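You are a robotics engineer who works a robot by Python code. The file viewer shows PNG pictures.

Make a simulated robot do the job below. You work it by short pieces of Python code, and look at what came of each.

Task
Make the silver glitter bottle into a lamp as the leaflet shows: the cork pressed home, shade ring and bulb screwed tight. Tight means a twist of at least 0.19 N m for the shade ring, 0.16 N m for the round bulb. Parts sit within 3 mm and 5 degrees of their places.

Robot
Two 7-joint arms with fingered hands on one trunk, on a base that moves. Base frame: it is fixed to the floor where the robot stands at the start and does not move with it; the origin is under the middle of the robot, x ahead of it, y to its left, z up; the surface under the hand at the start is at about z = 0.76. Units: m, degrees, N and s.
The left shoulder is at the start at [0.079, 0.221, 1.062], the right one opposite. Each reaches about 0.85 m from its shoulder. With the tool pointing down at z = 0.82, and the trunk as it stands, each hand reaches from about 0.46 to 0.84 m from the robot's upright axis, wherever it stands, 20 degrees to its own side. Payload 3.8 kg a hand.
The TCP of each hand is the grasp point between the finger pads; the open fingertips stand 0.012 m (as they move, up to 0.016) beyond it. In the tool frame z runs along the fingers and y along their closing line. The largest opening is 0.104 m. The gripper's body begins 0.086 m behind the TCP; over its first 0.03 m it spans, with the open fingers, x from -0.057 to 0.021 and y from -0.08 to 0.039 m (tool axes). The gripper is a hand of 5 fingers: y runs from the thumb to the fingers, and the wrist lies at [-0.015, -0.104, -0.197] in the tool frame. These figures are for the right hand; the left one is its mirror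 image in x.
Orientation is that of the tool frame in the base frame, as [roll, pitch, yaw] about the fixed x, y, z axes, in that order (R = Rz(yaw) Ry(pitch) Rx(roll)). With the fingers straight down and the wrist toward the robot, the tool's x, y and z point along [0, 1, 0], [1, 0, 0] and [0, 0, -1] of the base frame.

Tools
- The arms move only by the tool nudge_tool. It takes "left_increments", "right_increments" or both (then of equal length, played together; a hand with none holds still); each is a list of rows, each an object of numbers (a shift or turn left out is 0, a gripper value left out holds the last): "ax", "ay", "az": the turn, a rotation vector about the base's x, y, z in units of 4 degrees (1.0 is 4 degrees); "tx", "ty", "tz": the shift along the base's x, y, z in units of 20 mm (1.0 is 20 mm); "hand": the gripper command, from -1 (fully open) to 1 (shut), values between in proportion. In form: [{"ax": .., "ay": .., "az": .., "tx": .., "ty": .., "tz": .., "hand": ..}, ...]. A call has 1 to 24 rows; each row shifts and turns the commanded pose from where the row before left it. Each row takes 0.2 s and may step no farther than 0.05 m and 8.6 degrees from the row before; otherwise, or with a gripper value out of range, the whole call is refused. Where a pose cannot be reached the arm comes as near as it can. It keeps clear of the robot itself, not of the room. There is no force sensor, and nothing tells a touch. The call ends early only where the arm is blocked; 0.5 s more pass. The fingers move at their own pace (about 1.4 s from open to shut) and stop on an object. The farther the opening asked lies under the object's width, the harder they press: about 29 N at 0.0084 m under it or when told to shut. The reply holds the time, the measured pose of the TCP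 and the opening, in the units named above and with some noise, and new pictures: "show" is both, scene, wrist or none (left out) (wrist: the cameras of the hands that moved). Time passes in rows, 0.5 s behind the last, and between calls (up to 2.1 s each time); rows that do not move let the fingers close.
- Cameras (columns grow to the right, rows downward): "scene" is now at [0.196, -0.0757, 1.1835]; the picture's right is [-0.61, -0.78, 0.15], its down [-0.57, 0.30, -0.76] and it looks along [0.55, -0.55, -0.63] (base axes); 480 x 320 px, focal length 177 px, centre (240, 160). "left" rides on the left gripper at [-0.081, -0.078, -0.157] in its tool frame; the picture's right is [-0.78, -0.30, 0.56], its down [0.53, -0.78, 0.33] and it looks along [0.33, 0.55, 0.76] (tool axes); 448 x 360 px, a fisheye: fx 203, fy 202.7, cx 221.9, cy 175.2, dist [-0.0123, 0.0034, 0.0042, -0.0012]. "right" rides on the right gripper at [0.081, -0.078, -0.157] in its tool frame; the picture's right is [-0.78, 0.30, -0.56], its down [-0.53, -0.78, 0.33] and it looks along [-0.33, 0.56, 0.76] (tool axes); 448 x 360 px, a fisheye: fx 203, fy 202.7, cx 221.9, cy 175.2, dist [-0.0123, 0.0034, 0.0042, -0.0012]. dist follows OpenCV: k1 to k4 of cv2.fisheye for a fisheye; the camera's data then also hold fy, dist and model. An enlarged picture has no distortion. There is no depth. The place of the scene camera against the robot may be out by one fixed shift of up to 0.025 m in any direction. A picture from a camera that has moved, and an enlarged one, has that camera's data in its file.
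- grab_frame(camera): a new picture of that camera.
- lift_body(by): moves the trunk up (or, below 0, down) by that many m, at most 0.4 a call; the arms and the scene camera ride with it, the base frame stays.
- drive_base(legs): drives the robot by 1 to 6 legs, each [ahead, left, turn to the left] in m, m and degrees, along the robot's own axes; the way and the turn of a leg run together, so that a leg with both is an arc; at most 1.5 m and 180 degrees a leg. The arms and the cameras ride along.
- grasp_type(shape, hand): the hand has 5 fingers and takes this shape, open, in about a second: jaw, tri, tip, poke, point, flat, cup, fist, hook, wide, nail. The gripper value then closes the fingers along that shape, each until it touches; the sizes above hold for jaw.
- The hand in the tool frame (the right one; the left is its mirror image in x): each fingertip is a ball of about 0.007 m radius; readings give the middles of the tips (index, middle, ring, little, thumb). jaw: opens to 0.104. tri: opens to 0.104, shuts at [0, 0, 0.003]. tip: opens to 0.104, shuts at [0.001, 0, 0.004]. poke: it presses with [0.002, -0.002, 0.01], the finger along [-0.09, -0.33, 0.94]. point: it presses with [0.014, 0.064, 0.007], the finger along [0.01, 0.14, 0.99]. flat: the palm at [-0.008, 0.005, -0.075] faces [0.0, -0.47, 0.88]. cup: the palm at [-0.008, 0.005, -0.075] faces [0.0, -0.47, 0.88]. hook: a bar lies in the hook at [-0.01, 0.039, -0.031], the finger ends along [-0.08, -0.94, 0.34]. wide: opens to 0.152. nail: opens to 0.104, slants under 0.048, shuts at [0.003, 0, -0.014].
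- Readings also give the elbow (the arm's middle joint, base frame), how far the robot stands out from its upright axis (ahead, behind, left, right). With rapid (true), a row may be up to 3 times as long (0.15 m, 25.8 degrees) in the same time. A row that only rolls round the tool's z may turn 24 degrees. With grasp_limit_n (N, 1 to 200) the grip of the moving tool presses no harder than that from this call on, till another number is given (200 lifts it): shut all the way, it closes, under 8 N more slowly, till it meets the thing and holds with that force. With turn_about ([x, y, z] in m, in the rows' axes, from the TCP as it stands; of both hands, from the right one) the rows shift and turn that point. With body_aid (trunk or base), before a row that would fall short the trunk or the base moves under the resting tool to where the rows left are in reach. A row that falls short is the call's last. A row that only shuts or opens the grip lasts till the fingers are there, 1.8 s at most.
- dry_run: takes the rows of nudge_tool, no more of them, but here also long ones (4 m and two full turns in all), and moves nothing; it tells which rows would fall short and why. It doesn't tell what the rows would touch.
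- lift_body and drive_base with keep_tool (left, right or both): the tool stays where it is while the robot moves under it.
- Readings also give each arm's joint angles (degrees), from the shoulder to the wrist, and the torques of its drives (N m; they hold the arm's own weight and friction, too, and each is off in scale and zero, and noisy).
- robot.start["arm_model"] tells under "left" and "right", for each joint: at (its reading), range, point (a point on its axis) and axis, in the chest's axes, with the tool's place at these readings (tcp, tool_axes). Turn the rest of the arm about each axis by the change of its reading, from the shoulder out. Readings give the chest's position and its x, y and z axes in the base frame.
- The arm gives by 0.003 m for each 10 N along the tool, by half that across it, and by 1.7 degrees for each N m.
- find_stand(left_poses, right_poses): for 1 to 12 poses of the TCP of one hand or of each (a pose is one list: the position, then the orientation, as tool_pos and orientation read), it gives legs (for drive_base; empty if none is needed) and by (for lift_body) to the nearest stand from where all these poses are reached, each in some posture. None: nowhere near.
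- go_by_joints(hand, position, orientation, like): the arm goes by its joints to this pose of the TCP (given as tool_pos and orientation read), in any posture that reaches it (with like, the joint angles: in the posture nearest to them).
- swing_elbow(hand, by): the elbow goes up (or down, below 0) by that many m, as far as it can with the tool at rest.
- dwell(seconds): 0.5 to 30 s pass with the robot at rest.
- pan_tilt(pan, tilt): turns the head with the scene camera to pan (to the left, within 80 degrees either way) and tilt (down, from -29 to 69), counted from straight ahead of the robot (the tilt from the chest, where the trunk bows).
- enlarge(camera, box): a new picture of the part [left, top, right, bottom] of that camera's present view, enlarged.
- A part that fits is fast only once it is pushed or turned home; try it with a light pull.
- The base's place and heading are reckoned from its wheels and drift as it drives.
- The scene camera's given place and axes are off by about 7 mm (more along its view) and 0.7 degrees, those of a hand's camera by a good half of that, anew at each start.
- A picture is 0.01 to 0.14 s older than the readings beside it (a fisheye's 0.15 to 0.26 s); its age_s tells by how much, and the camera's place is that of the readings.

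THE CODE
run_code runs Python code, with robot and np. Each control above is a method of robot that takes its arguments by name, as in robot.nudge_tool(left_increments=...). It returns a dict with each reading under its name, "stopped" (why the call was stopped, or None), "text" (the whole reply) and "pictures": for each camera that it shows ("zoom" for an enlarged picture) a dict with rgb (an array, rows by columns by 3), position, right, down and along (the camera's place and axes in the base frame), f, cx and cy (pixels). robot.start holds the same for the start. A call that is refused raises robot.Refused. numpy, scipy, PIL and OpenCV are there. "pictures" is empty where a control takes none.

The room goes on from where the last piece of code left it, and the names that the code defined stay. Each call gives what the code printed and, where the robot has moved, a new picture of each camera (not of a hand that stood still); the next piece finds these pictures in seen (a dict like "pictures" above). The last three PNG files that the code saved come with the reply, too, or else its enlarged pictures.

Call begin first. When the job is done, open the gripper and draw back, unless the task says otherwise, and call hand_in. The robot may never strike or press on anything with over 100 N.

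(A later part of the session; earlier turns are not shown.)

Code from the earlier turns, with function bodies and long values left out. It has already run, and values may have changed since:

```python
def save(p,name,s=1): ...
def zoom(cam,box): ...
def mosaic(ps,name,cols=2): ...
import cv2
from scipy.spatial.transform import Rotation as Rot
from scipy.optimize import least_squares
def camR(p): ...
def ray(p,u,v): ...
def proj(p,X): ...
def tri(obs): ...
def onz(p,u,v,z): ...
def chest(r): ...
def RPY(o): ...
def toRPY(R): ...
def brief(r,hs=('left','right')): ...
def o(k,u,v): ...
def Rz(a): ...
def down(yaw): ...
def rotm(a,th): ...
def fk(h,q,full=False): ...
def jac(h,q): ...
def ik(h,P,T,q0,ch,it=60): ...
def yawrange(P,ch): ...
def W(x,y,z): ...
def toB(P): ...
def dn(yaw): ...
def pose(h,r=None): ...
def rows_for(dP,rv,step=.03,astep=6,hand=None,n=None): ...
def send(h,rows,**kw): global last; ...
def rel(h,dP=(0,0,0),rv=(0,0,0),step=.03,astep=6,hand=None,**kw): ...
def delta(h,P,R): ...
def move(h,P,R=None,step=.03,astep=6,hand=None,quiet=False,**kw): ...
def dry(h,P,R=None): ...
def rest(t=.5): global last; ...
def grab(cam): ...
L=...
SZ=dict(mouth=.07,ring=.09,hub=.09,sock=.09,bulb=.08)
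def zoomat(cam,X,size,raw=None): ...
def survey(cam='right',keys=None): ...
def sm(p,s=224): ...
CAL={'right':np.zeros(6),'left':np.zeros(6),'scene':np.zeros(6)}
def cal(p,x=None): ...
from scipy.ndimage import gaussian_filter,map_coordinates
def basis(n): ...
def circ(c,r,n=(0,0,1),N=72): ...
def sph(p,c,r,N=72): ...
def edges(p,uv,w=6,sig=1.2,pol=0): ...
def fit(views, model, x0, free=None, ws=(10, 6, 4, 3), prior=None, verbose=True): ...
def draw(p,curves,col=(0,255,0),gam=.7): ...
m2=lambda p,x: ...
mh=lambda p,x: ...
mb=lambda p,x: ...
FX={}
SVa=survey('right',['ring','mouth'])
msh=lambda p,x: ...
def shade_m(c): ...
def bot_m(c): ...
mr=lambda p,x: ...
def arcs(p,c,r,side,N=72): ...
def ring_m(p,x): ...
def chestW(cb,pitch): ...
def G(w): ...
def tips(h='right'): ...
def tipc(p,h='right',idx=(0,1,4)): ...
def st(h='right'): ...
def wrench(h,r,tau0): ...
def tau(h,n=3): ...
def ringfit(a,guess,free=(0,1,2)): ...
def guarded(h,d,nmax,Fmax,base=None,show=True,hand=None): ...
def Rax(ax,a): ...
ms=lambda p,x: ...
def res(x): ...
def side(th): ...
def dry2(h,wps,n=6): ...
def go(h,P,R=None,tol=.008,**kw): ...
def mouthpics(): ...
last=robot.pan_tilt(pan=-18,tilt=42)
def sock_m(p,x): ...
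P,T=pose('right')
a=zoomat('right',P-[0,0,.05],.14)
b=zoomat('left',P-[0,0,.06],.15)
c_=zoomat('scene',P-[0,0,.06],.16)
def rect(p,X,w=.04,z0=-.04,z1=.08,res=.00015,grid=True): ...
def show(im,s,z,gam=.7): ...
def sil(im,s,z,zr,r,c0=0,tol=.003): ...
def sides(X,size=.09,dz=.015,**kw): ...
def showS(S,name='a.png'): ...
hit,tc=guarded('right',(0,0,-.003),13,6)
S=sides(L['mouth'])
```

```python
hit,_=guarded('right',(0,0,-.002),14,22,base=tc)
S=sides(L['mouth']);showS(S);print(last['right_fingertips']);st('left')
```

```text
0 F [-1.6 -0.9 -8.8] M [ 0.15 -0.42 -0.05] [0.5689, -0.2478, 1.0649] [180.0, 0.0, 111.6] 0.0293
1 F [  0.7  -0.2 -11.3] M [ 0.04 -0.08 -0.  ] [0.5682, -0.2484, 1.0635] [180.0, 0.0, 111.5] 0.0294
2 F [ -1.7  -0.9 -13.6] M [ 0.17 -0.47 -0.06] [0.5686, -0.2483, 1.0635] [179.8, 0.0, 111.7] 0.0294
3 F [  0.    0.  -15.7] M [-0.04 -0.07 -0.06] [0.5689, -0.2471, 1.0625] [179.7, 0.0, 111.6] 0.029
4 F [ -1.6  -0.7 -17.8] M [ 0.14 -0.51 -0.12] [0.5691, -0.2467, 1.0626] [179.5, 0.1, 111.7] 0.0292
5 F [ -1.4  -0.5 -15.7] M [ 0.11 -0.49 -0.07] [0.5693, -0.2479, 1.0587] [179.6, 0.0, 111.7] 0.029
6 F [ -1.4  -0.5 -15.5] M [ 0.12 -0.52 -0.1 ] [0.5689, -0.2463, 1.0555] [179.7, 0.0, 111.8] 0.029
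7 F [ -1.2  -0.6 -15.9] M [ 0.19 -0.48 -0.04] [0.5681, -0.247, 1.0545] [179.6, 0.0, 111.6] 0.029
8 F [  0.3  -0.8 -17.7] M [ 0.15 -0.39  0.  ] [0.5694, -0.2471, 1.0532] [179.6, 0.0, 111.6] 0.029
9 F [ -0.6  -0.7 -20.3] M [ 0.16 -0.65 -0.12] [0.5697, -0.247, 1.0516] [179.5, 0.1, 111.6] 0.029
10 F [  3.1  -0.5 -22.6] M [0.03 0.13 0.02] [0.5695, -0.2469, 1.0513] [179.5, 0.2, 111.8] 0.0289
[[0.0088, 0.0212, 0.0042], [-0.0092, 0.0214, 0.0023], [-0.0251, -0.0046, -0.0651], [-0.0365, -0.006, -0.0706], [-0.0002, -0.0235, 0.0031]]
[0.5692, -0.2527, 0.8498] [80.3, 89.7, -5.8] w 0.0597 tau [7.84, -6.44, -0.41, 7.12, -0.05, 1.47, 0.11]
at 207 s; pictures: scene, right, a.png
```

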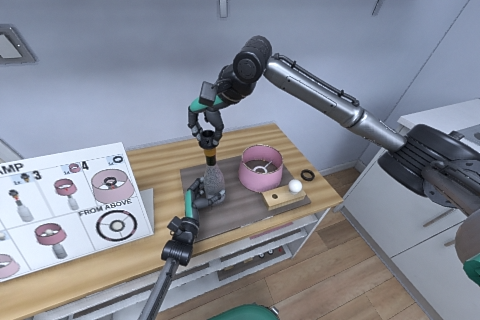

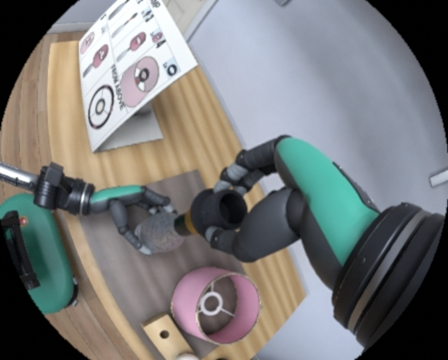

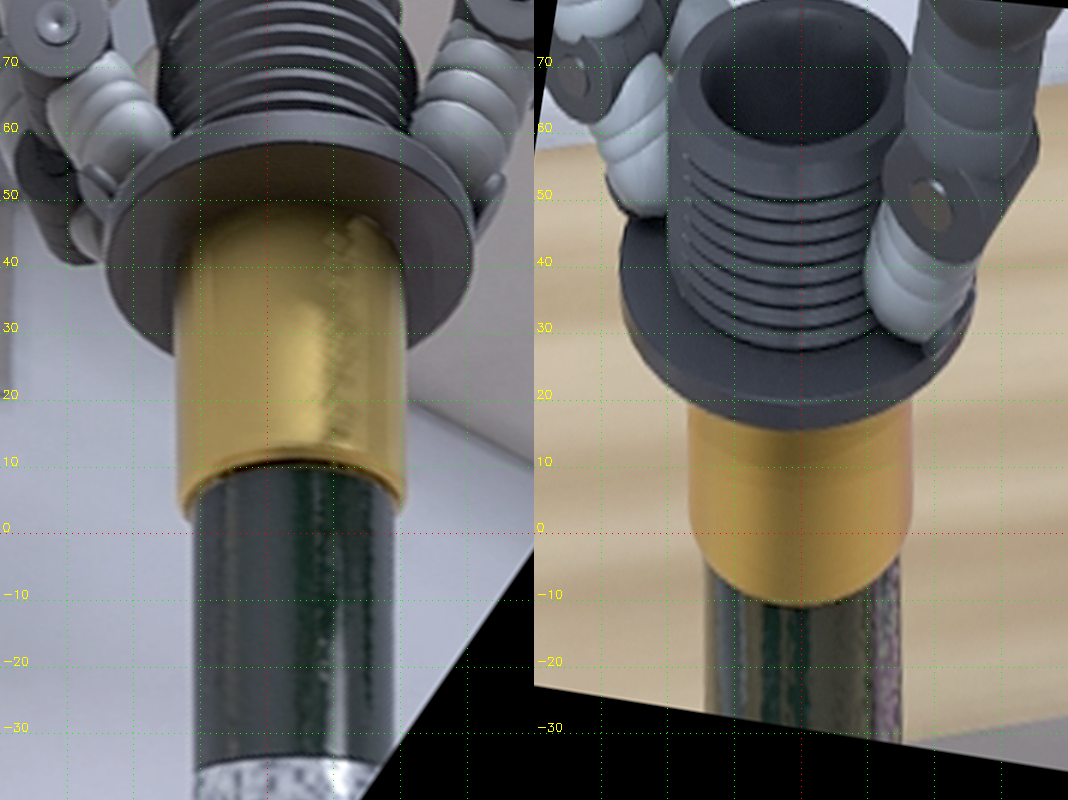

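```python
hit,_=guarded('right',(0,0,-.002),5,32,base=tc)
Sa=sides(L['mouth'])
for i in range(12):
    rel('right',(0,0,.002));F,M=wrench('right',last,tc);print(F.round(1),last['right_tool_pos'],last['left_tool_pos'])
    if F[2]>2.5:break
Sb=sides(L['mouth']);mosaic([show(S_['left'][0],S_['left'][2],S_['left'][3]) for S_ in(Sa,Sb)],'a.png')
```

```text
0 F [  3.2  -0.5 -24.4] M [0.04 0.06 0.05] [0.5678, -0.2472, 1.0523] [179.4, 0.2, 111.8] 0.0293
1 F [  4.7   1.2 -28.7] M [-0.04 -0.17 -0.12] [0.5678, -0.2468, 1.0522] [179.4, 0.2, 111.8] 0.0293
2 F [  2.2  -0.3 -31.4] M [ 0.28 -0.48  0.08] [0.5676, -0.2468, 1.0521] [179.4, 0.3, 111.7] 0.0296
3 F [  5.3  -0.5 -33.3] M [ 0.13 -0.05  0.09] [0.5678, -0.247, 1.0521] [179.4, 0.1, 111.8] 0.0299
[  1.7  -0.  -32. ] [0.5675, -0.2468, 1.052] [0.5689, -0.2525, 0.8498]
[  2.1  -0.8 -28.7] [0.5678, -0.247, 1.0521] [0.5689, -0.2525, 0.8499]
[  2.9   1.  -24.2] [0.5685, -0.2472, 1.0521] [0.569, -0.2525, 0.8499]
[  3.1  -0.9 -21.9] [0.569, -0.2476, 1.0522] [0.5691, -0.2526, 0.8499]
[ -0.3  -1.3 -17.1] [0.5687, -0.2476, 1.0522] [0.5691, -0.2526, 0.8499]
[ -0.1  -1.4 -13.9] [0.5686, -0.2477, 1.0524] [0.5691, -0.2527, 0.8499]
[  1.6  -0.  -11.8] [0.5692, -0.2462, 1.0525] [0.5693, -0.2527, 0.85]
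[-0.3 -1.6 -9.3] [0.5689, -0.2466, 1.0526] [0.5692, -0.2528, 0.8499]
[-1.6 -1.3 -7.4] [0.5676, -0.248, 1.0532] [0.5692, -0.2529, 0.8499]
[ 0.2 -1.7 -2.8] [0.5685, -0.2471, 1.0526] [0.5694, -0.253, 0.8499]
[ 0.2 -0.9 -0.2] [0.5677, -0.2491, 1.0539] [0.5697, -0.2532, 0.8499]
[ 0.3 -0.3  2.6] [0.5677, -0.2493, 1.0542] [0.5694, -0.2524, 0.8509]
at 214 s; pictures: scene, a.png
```

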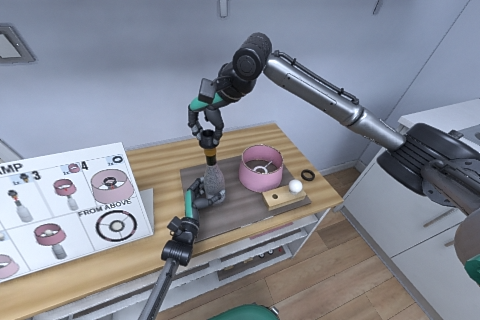

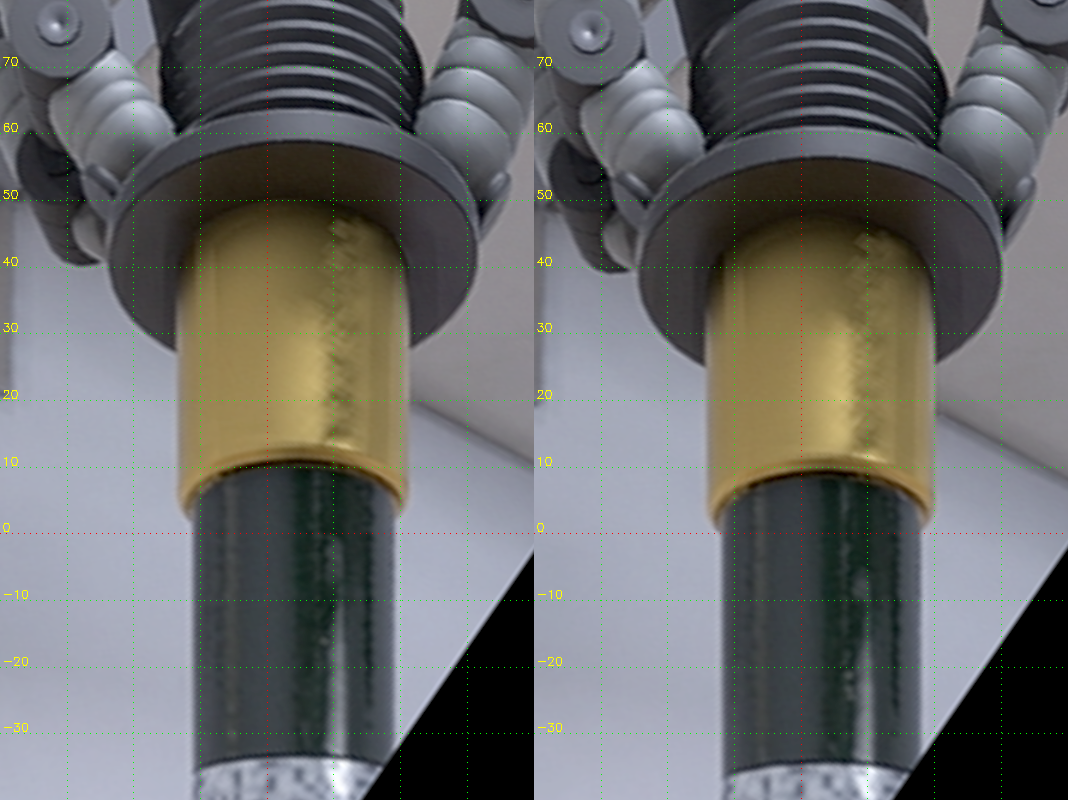

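```python
rel('right',(0,0,-.002));send('right',[{'hand':G(.06)}],grasp_limit_n=200);st();st('left')
rel('right',(0,0,.06),step=.012)
L['top']=np.r_[L['mouth'][:2],1.065];SZ['top']=.085;VT=[]
for yw in(40,95,-15):
    go('right',L['top']+[0,0,.06],dn(yw));rest();VT.append(zoomat('right',L['top']-[0,0,.012],.085))
vs=[cal(v) for v in VT]
for p in vs: fit([p],sock_m,np.r_[L['top'],FX['sock'][3:]],free=[0,1,2],ws=(14,9,5,3))
x=fit(vs,sock_m,np.r_[L['top'],FX['sock'][3:]],free=[0,1,2],ws=(14,9,5,3));L['top']=x[:3].copy()
mosaic([draw(p,sock_m(p,x)) for p in vs],'a.png',3)
S=sides(L['mouth'],size=.13,dz=.02,z0=-.04,z1=.09);showS(S,'b.png');st('left')
```

```text
[0.5694, -0.249, 1.0541] [-179.8, -0.1, 111.6] w 0.0594 tau [15.1, 2.38, 6.92, 1.02, -0.14, 0.65, -0.06]
[0.569, -0.2521, 0.8507] [89.8, 89.6, 3.7] w 0.0596 tau [8.52, -4.81, 0.97, 7.6, 0.09, 0.88, -0.01]
right err mm [ 0.0716  0.3549 -0.1   ] deg [-0.0194 -0.2228 -0.0002] q [72.1, 41.1, -48.1, 106.5, 70.9, -84.5, 14.5] chest [0.1119, 0.0063, 1.232]
right err mm [-0.5284  0.4549 -0.9   ] deg [-0.0509  0.2177 -0.0002] q [75.9, 31.2, -46.2, 81.5, 97.7, -96.5, -47.3] chest [0.1118, 0.0059, 1.2308]
right err mm [-0.6284 -0.0451  1.1   ] deg [-0.1952  0.2488  0.1003] q [81.2, 33.4, -61.0, 109.8, 48.0, -107.7, 73.6] chest [0.1106, 0.0061, 1.2326]
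fit [ 0.5671 -0.2486  1.067   0.0143  0.0269  0.029 ] med px 0.25 n 101
fit [ 0.5676 -0.2493  1.0684  0.0143  0.0269  0.029 ] med px 0.25 n 101
fit [ 0.5673 -0.2465  1.0668  0.0143  0.0269  0.029 ] med px 0.28 n 102
fit [ 0.5682 -0.2487  1.0651  0.0143  0.0269  0.029 ] med px 0.94 n 229
[0.569, -0.2521, 0.8508] [93.8, 89.6, 7.7] w 0.059 tau [7.9, -4.82, 0.5, 6.95, 0.04, 0.75, 0.04]
at 226 s; pictures: scene, right, a.png, b.png
```

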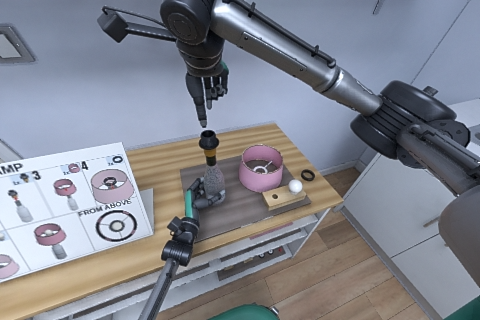

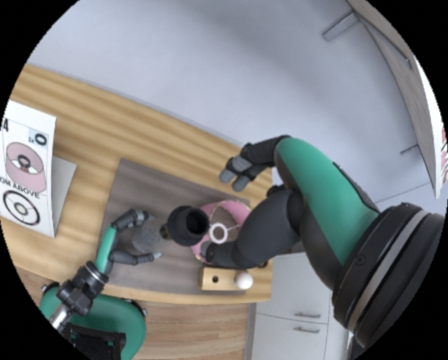

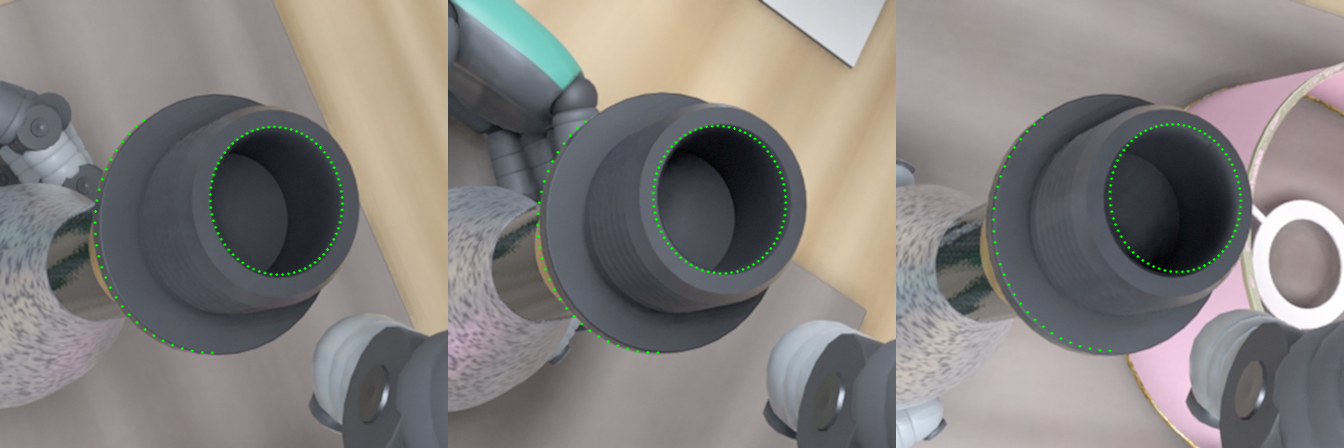

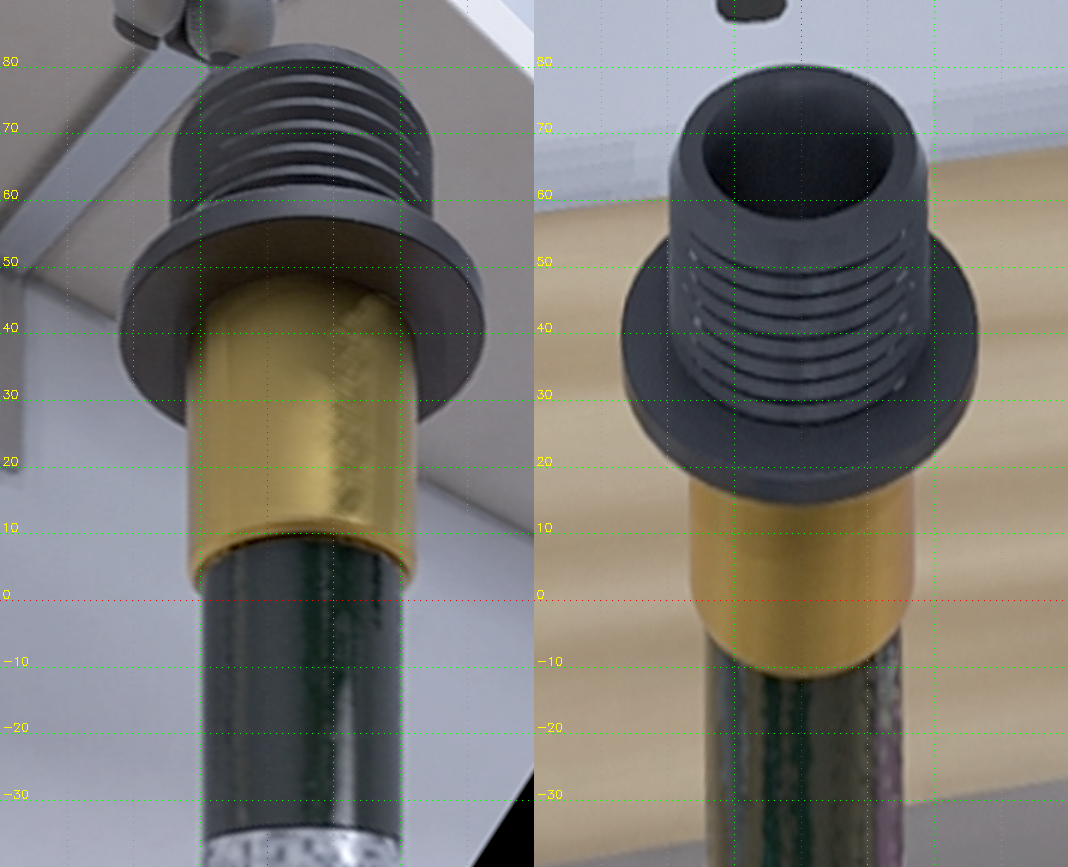

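```python
go('right',W(.50,-.30,1.12),dn(45))
last=robot.grasp_type(shape='jaw',hand='right')
YS=70;ys=dn(YS)[:,1]
RS=dn(YS)@Rot.from_euler('x',7,degrees=True).as_matrix();print(RS[:,2],ys)
go('right',np.r_[L['hub'][:2],.95]-.078*ys,RS,hand=G(.06));rest()
a=zoomat('right',L['hub']+[0,0,.04],.22);p=cal(a)
shm=lambda p,x:[(circ([x[0],x[1],x[2]],x[3],N=120),0),(circ([x[0],x[1],x[2]],x[4],N=120),0)]
vs=[p,cal(SVa['shade'])]
xr=fit(vs,shm,np.r_[L['hub'][:2],.870,.074,.078],ws=(8,5,3))
xh=fit([p],mh,np.r_[L['hub'],.0202,.029],free=[0,1],ws=(8,5,3))
mosaic([cv2.resize(draw(q,shm(q,xr)+mh(q,xh)),None,fx=1.7,fy=1.7) for q in vs],'a.png')
```

```text
right err mm [ 1.0433 -2.8873  0.6   ] deg [-0.0894  0.1789  0.1   ] q [66.4, 68.9, -42.4, 99.9, 95.7, -77.8, -18.2] chest [0.1102, 0.005, 1.2305]
[-0.0757 -0.0955 -0.9925] [0.6211 0.7837 0.    ]
right err mm [-1.5461  4.3026 -1.3   ] deg [ 0.2476  0.3141 -0.3   ] q [59.7, 55.8, -48.4, 68.2, 95.6, -81.7, -66.8] chest [0.1111, 0.0058, 1.2334]
fit [ 0.556  -0.4547  0.872   0.0748  0.0784] med px 0.77 n 440
fit [ 0.5568 -0.4548  0.7949  0.0202  0.029 ] med px 0.24 n 144
at 233 s; pictures: scene, right, a.png
```

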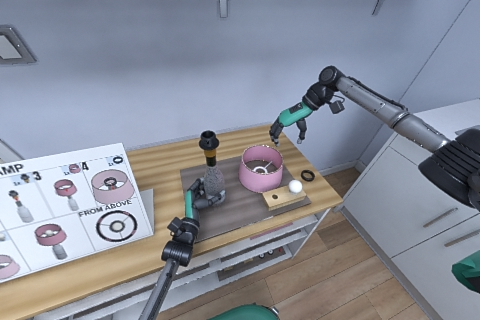

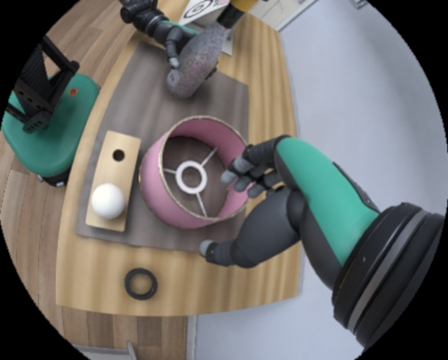

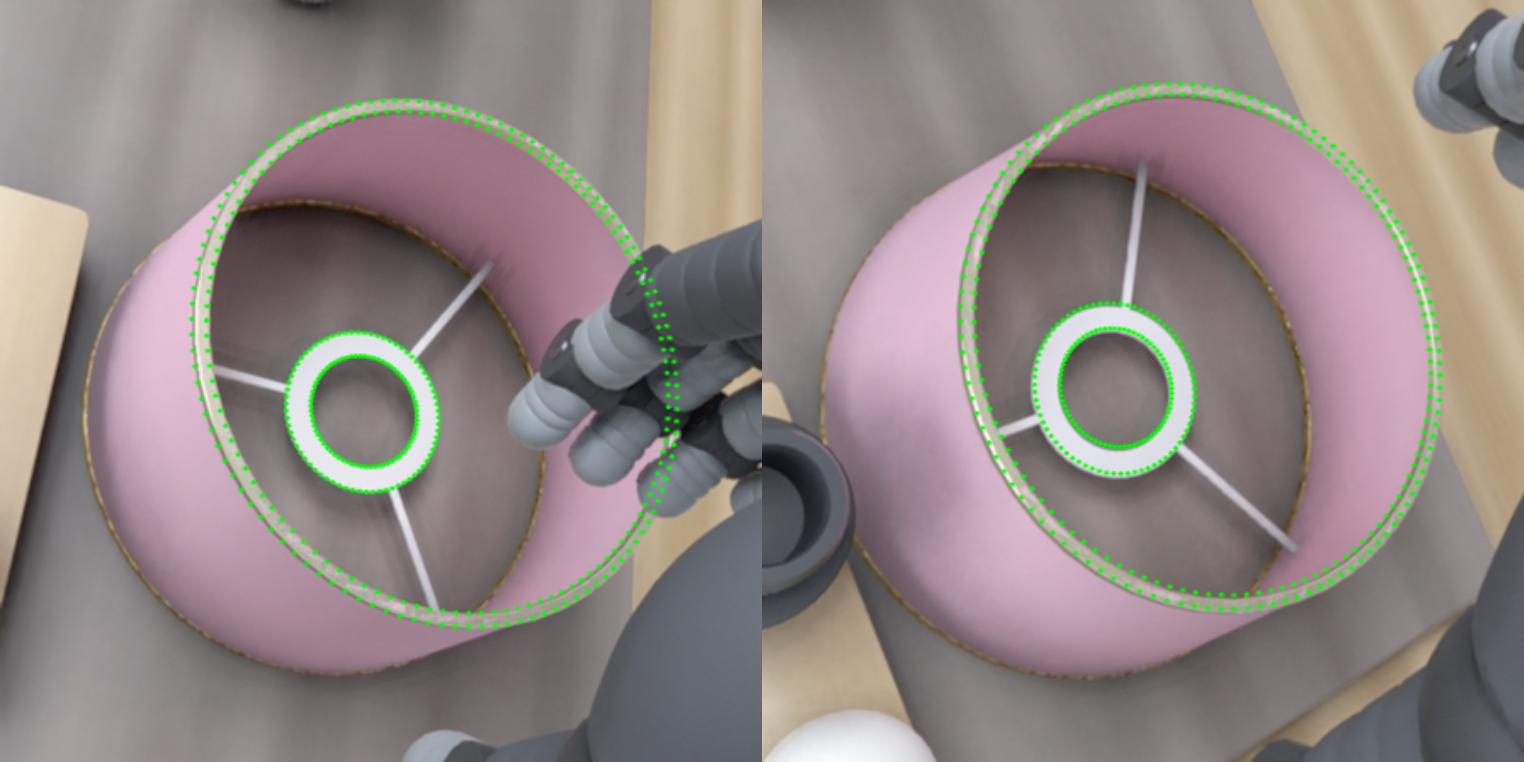

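```python
PS=np.r_[.5563,-.4547,.846]-.080*ys
go('right',PS-.05*RS[:,2],RS,step=.015)
t=tau('right',2)
d,rv=delta('right',PS,RS);rel('right',d/2,step=.008);print(wrench('right',last,t));rel('right',d/2,step=.008);print(wrench('right',last,t),delta('right',PS,RS))
send('right',[{'hand':G(.03)}]);print(last['right_fingertips'])
send('right',[{'hand':1}],grasp_limit_n=7);rest(1.5);st();print(last['right_fingertips'],wrench('right',last,t))
a=zoomat('right',L['hub']+[0,0,.04],.22);p=cal(a);b=zoomat('scene',L['hub']+[0,0,.05],.24);c_=zoomat('left',L['hub']+[0,0,.04],.24)
mosaic([draw(p,shm(p,xr)+mh(p,xh)),b,c_],'a.png',3)
```

```text
right err mm [ 0.4931 -1.2201  0.1273] deg [ 0.2809  0.0328 -0.0997] q [55.8, 54.2, -51.0, 66.3, 95.8, -75.6, -69.4] chest [0.1102, 0.0051, 1.2338]
(array([-1.3151,  1.3216,  0.2844]), array([-0.2898, -0.3383, -0.1897]))
(array([-1.5299,  1.4649,  0.0777]), array([-0.3297, -0.3483, -0.1771])) (array([ 0.0012, -0.0003, -0.0015]), array([-0.2646, -0.1732, -0.0997]))
[[0.0055, 0.0225, 0.0038], [-0.011, 0.0223, 0.0038], [-0.0274, 0.0231, -0.0002], [-0.043, 0.0245, -0.0122], [0.0001, -0.0221, 0.0018]]
[0.5053, -0.517, 0.8477] [-173.0, -0.2, 141.8] w 0.0008 tau [15.34, 7.22, 5.81, 1.68, 0.6, 0.09, -0.08]
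[[0.005, 0.0048, 0.0052], [-0.0102, 0.0039, 0.003], [-0.0269, 0.0033, 0.0011], [-0.0431, 0.0077, -0.0128], [0.0008, -0.01, 0.0026]] (array([-1.3822,  1.2406,  0.0176]), array([-0.2649, -0.2526, -0.1228]))
at 242 s; pictures: scene, right, a.png
```

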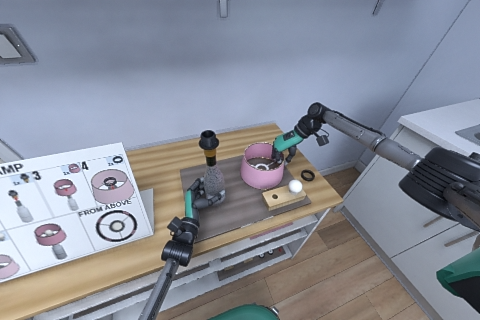

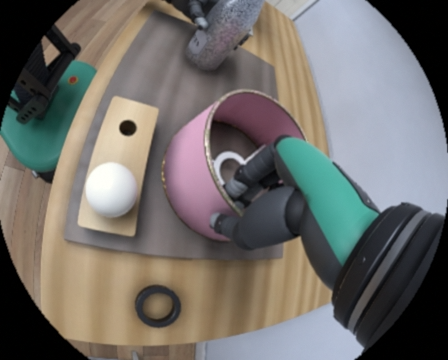

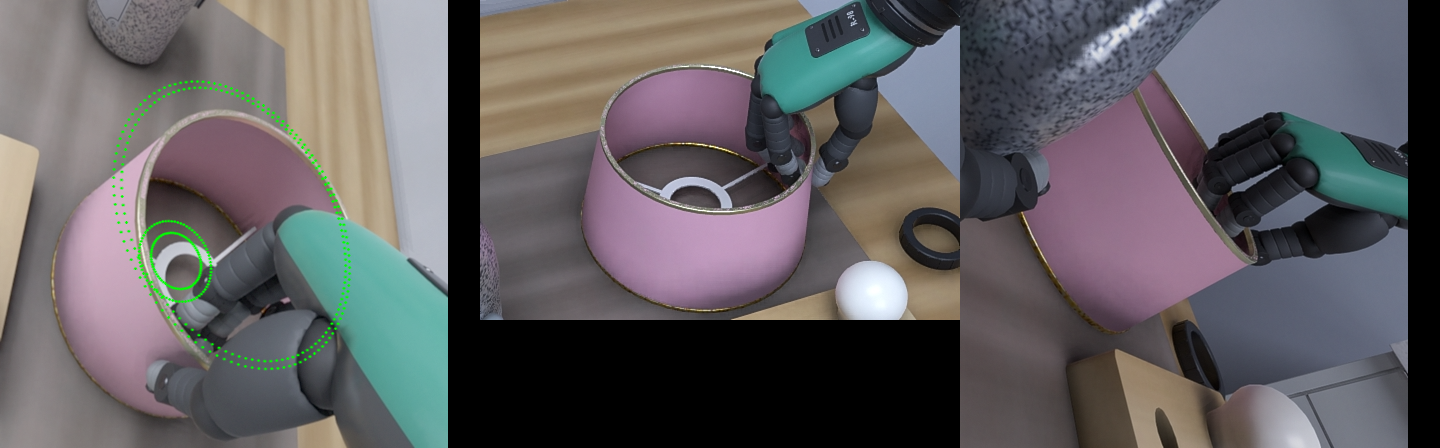

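```python
send('right',[{'hand':1}],grasp_limit_n=20);rest(1);st();print(last['right_fingertips'])
rel('right',(0,0,.02),step=.005);rest(1);st();print(last['right_fingertips'],wrench('right',last,t))
a=zoomat('right',L['hub']+[0,0,.06],.24);p=cal(a);b=zoomat('scene',L['hub']+[0,0,.05],.24);c_=zoomat('left',L['hub']+[0,0,.04],.24)
mosaic([a,b,c_],'a.png',3)
```

```text
[0.5054, -0.5171, 0.8476] [-173.1, -0.2, 141.7] w 0.001 tau [15.17, 7.55, 5.79, 1.64, 0.59, 0.04, -0.08]
[[0.0052, 0.0054, 0.0043], [-0.0111, 0.0029, 0.0026], [-0.027, 0.0001, -0.001], [-0.0433, 0.0049, -0.0136], [0.0015, -0.0079, 0.0012]]
[0.5047, -0.5159, 0.8693] [-173.0, -0.3, 141.7] w 0.0008 tau [15.74, 6.83, 6.37, 1.6, 0.63, 0.14, -0.09]
[[0.0054, 0.0053, 0.0042], [-0.0111, 0.0029, 0.0026], [-0.0273, -0.0003, 0.0005], [-0.0419, 0.0048, -0.0129], [0.0013, -0.0071, 0.0023]] (array([-0.5064,  0.6988,  0.6337]), array([-0.1787, -0.1181, -0.0554]))
at 245 s; pictures: scene, right, a.png
```

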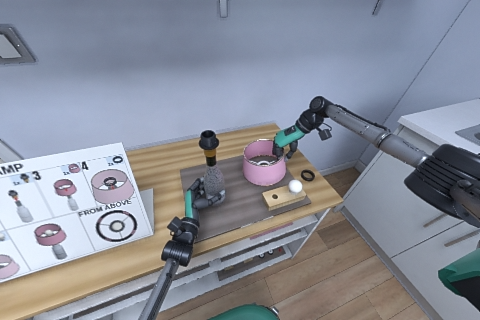

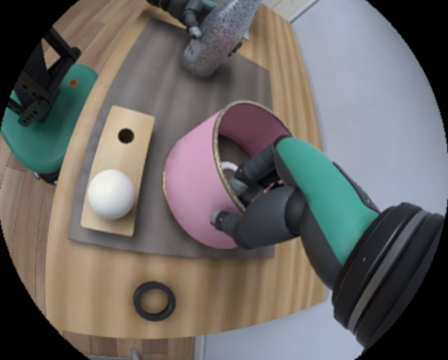

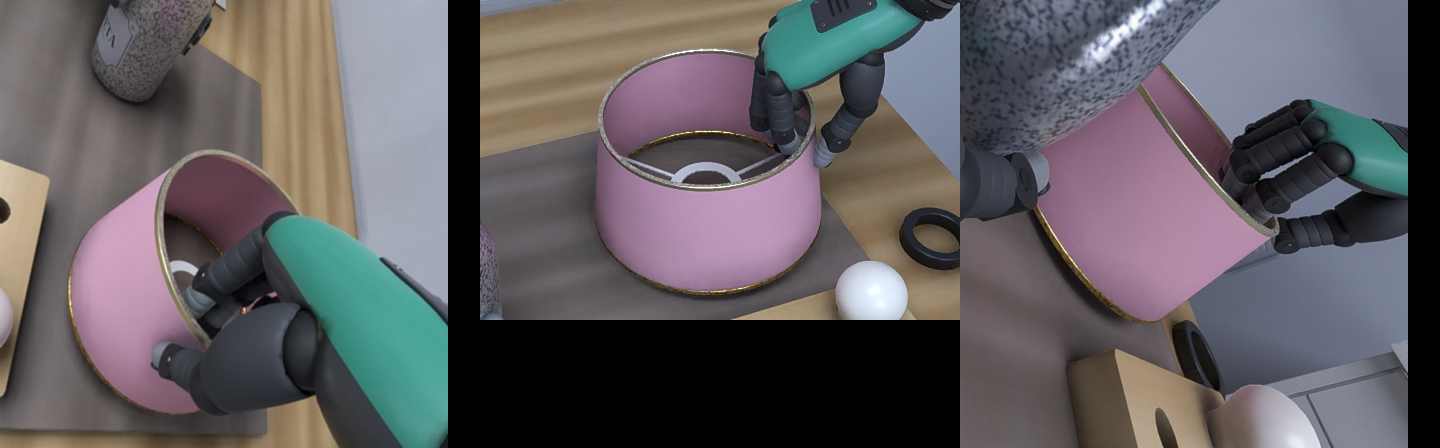

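```python
rel('right',(0,0,.05),step=.008);rest(1.5)
# recalibrate head camera at this pan/tilt
lm=[('top',sock_m,FX['sock'][3:]),('bulb',mb,[.0235]),('ring',ring_m,FX['ring'][3:])]
ob=[]
for k,m,ex in lm:
    p0=zoomat('scene',L[k],.11);p=cal(p0);D=np.linalg.norm(L[k]-p['position']);dd=(L[k]-p['position'])/D
    x=fit([p],m,np.r_[L[k],ex],free=[0,1,2],ws=(25,18,12,8,5,3),prior=lambda x:np.array([((x[:3]-p['position'])@dd-D)/.0005]))
    ob.append((p0,L[k].copy(),proj(p,x[:3])[0],draw(p,m(p,x))))
mosaic([o_[3] for o_ in ob],'a.png',3)
P,T=pose('right');C0=P+T@[-.015,.08,0]
SH=[zoomat('right',C0-[0,0,.02],.26),zoomat('scene',C0-[0,0,.01],.22),zoomat('left',C0-[0,0,.02],.24)]
mosaic(SH,'b.png',3);st()
```

```text
fit [ 0.5552 -0.2403  1.0846  0.0143  0.0269  0.029 ] med px 0.62 n 77
fit [ 0.4121 -0.488   0.8349  0.0235] med px 0.23 n 72
fit [ 0.4399 -0.6263  0.7782  0.0205  0.0279  0.0129] med px 0.26 n 120
[0.506, -0.5173, 0.9166] [-173.3, -0.2, 141.6] w 0.0005 tau [15.7, 6.66, 6.68, 1.13, 0.66, 0.18, -0.08]
at 249 s; pictures: scene, right, a.png, b.png
```

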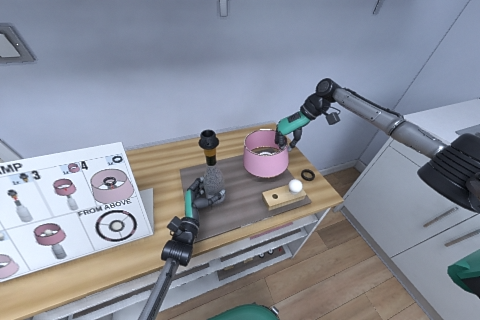

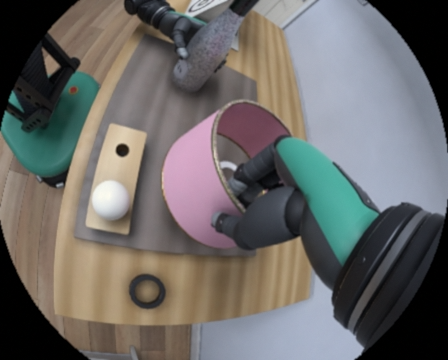

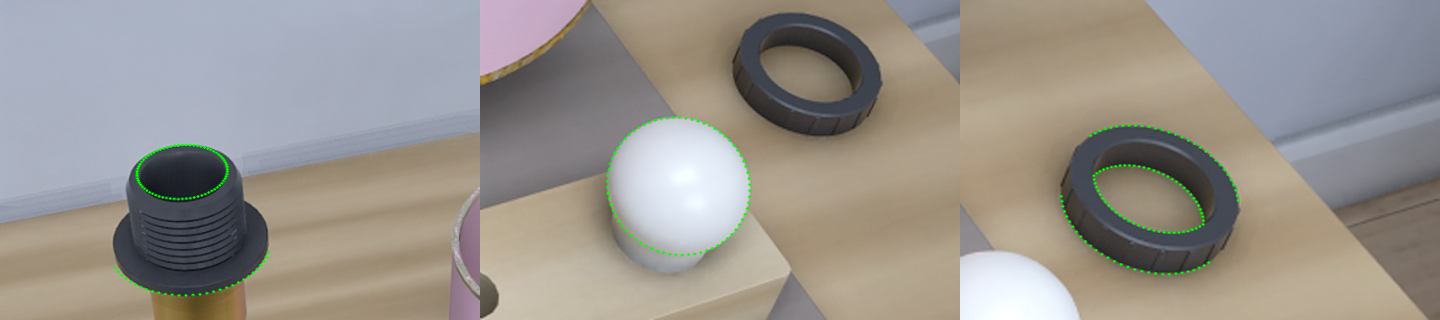

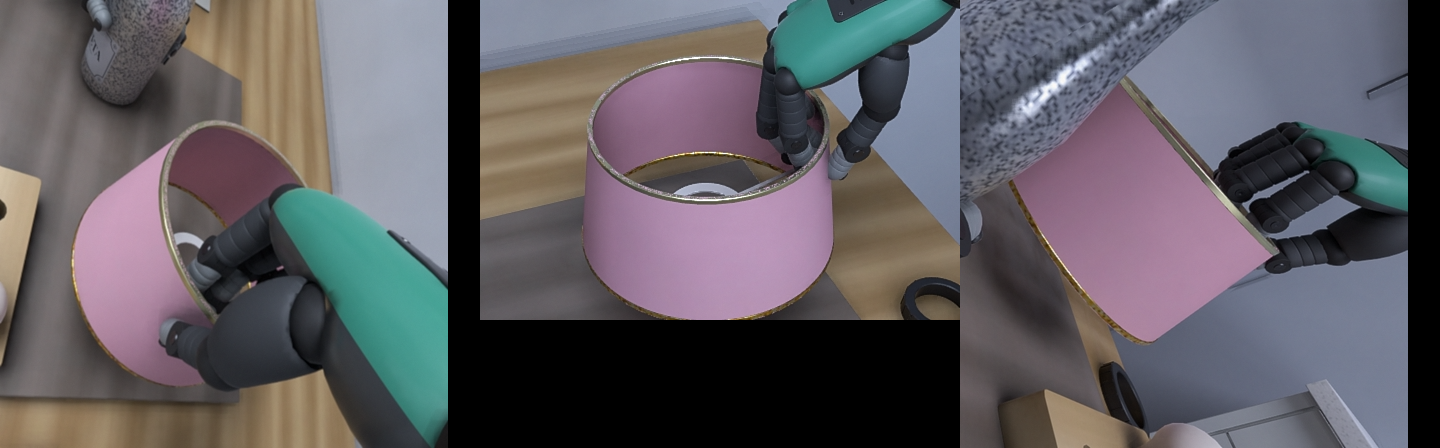

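```python
def res(x): return np.r_[np.ravel([(proj(cal(p0,x),X)[0]-uv)/p0['f']*600 for p0,X,uv,_ in ob]),x[:3]/.02*.5,x[3:]/.012*.5]
s=least_squares(res,CAL['scene'],x_scale=.001);CAL['scene']=s.x;print(s.x[:3]*1000,np.degrees(s.x[3:]),s.fun.round(1))
pts=[(0,'t',[(220,123),(182,134),(165,175),(170,230),(190,275),(262,143),(295,178)]),(0,'b',[(74,262),(86,310),(120,356),(170,382),(175,186),(207,205),(225,228)]),
(1,'t',[(110,130),(140,80),(220,58),(220,201),(140,175),(310,180),(348,130)]),(1,'b',[(104,250),(140,299),(330,284),(220,153),(160,166)])]
vs=[cal(v) for v in SH]
def nrm(x): n=np.array([x[3],x[4],1.]);return n/np.linalg.norm(n)
def shade_c(x,N=600):
    n=nrm(x);return dict(t=circ(x[:3]+n*.077,.0766,n,N),b=circ(x[:3]-n*x[6],x[5],n,N),hi=circ(x[:3],.0202,n,N//4),ho=circ(x[:3],.029,n,N//4))
def res(x):
    cs=shade_c(x,1500);o=[]
    for i,k,uv in pts:
        q=proj(vs[i],cs[k]);o+=[np.linalg.norm(q-u,axis=1).min() for u in uv]
    return np.r_[o,(x[5]-.09)/.002,(x[6]-.02)/.002]
s=least_squares(res,np.r_[C0-[0,0,.055],0,0,.09,.02],x_scale=[.001]*3+[.01]*2+[.001]*2,diff_step=1e-4);xs=s.x;print(xs,s.fun.round(1))
P,T=pose('right');print('tilt deg',np.degrees(np.arccos(nrm(xs)[2])),'hub in tool',T.T@(xs[:3]-P),'n in tool',T.T@nrm(xs))
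mosaic([draw(v,list(shade_c(xs,120).values())) for v in vs],'a.png',3)
```

```text
[ 9.8587 -5.1831 16.4313] [0.2108 0.9367 0.0907] [ 0.   0.  -0.2 -0.1  0.2  0.   0.2 -0.1  0.4  0.2  0.7  0.1]
[ 0.5648 -0.4795  0.8534  0.1149  0.0714  0.0879  0.0195] [ 0.2  0.7  1.1  1.6  3.3  0.8  1.1  0.8  2.   2.4  0.7  1.   1.   0.2  2.   0.3  1.   2.5  2.   2.9  3.5  0.8  2.4  1.3  0.2  0.2 -1.1 -0.2]
tilt deg 7.704003168882205 hub in tool [-0.0228  0.073   0.055 ] n in tool [-0.0418  0.0097 -0.9991]
at 249 s; pictures: a.png
```

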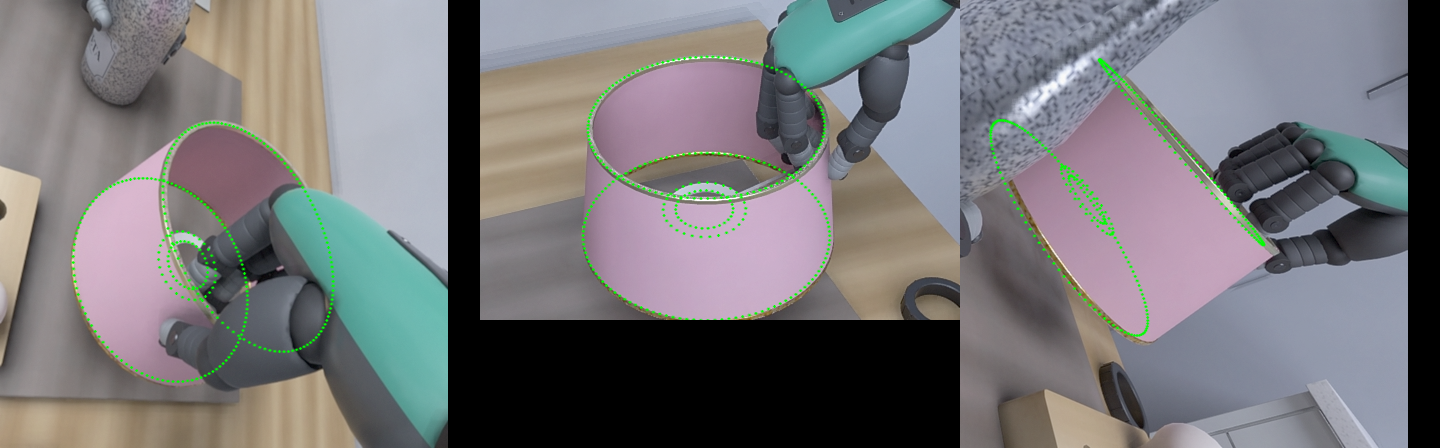

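```python
P,T=pose('right');hub_t=T.T@(xs[:3]-P);n_t=T.T@nrm(xs)
def level(T,n_t):
    n=T@n_t;ax=np.cross(n,[0,0,1.]);s=np.linalg.norm(ax);return Rot.from_rotvec(ax/max(s,1e-9)*np.arcsin(s)).as_matrix()@T
RS2=level(T,n_t)
def tcp_for(hub,R): return np.array(hub)-R@hub_t
go('right',P+[0,0,.03],RS2,step=.01,astep=2)
dry2('right',[(tcp_for(W(.55,-.31,1.115),RS2),RS2),(tcp_for(L['top']+[0,0,.05],RS2),RS2),(tcp_for(L['top']-[0,0,.025],RS2),RS2)])
go('right',tcp_for(W(.55,-.31,1.115),RS2),RS2,step=.015)
go('right',tcp_for(L['top']+[0,0,.05],RS2),RS2,step=.015);rest(1)
def shadepics():
    P,T=pose('right');H=P+T@hub_t
    return [zoomat('right',H+[0,0,.03],.26),zoomat('scene',H+[0,0,.02],.22),zoomat('left',H-[0,0,.02],.14)]
SH=shadepics();P,T=pose('right');n=T@n_t;xs=np.r_[P+T@hub_t,n[:2]/n[2],xs[5:]]
mosaic([draw(cal(v),list(shade_c(xs,120).values())) for v in SH],'a.png',3);st()
```

```text
right err mm [ 0.8 -0.1 -1.7] deg [ 0.0467 -0.0308 -0.0369] q [55.2, 59.9, -46.4, 70.7, 104.0, -76.2, -71.3] chest [0.111, 0.0049, 1.2324]
every row is in reach
right fingertips at the last pose, as now bent (base frame): [[0.503, -0.283, 1.089], [0.515, -0.295, 1.091], [0.525, -0.307, 1.094], [0.54, -0.313, 1.108], [0.499, -0.297, 1.09]]
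right err mm [-0.297   0.8193 -0.4948] deg [ 0.1249 -0.093  -0.0327] q [77.0, 61.7, -40.6, 75.9, 104.5, -99.1, -53.7] chest [0.1113, 0.0051, 1.2321]
right err mm [ 0.0329  0.3992 -0.8024] deg [-0.0315  0.0314 -0.041 ] q [76.2, 54.2, -45.3, 106.2, 99.8, -85.8, -20.5] chest [0.1117, 0.0063, 1.2316]
[0.5025, -0.2914, 1.169] [179.4, 2.4, 141.6] w 0.0 tau [14.67, 2.84, 7.05, -0.71, 0.29, 0.75, -0.1]
at 258 s; pictures: scene, right, a.png
```

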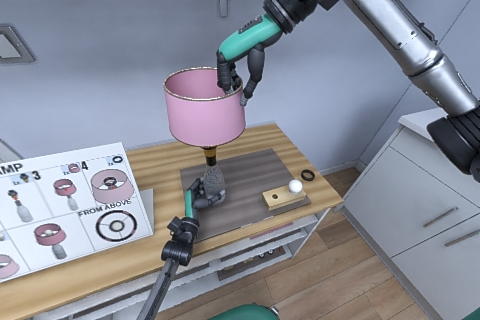

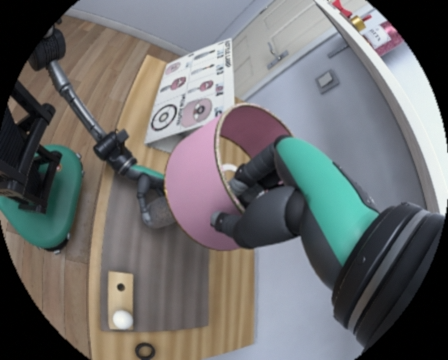

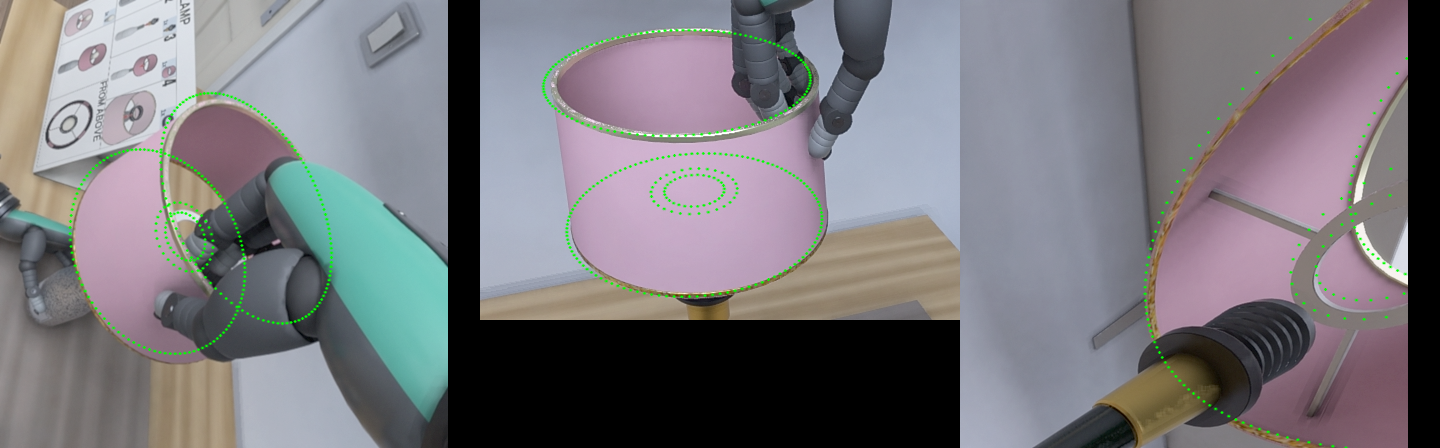

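```python
rel('right',(0,0,-.033),step=.008);rest(1)
def hubpics():
    P,T=pose('right');H=P+T@hub_t
    return [zoomat('right',H,.08),zoomat('left',L['top']-[0,0,.008],.085),zoomat('right',H+[0,0,.03],.26),zoomat('scene',H+[0,0,.02],.22)]
HP=hubpics();P,T=pose('right');n=T@n_t;xs=np.r_[P+T@hub_t,n[:2]/n[2],xs[5:]]
def sock_all(c): return [circ(c,.0143),circ(c-[0,0,.003],.0195),circ(c-[0,0,.029],.0269)]
ims=[draw(cal(v),[shade_c(xs,400)[k] for k in('hi','ho','t','b')]+sock_all(L['top'])) for v in HP]
mosaic([cv2.resize(i,None,fx=1.7,fy=1.7) for i in ims[:2]],'a.png');mosaic([cv2.resize(v['rgb'],None,fx=1.7,fy=1.7) for v in HP[2:]],'b.png');st()
```

```text
[0.5036, -0.2918, 1.1352] [179.4, 2.4, 141.6] w 0.0 tau [14.42, 2.86, 7.1, -0.48, 0.26, 0.76, -0.1]
at 260 s; pictures: scene, right, a.png, b.png
```

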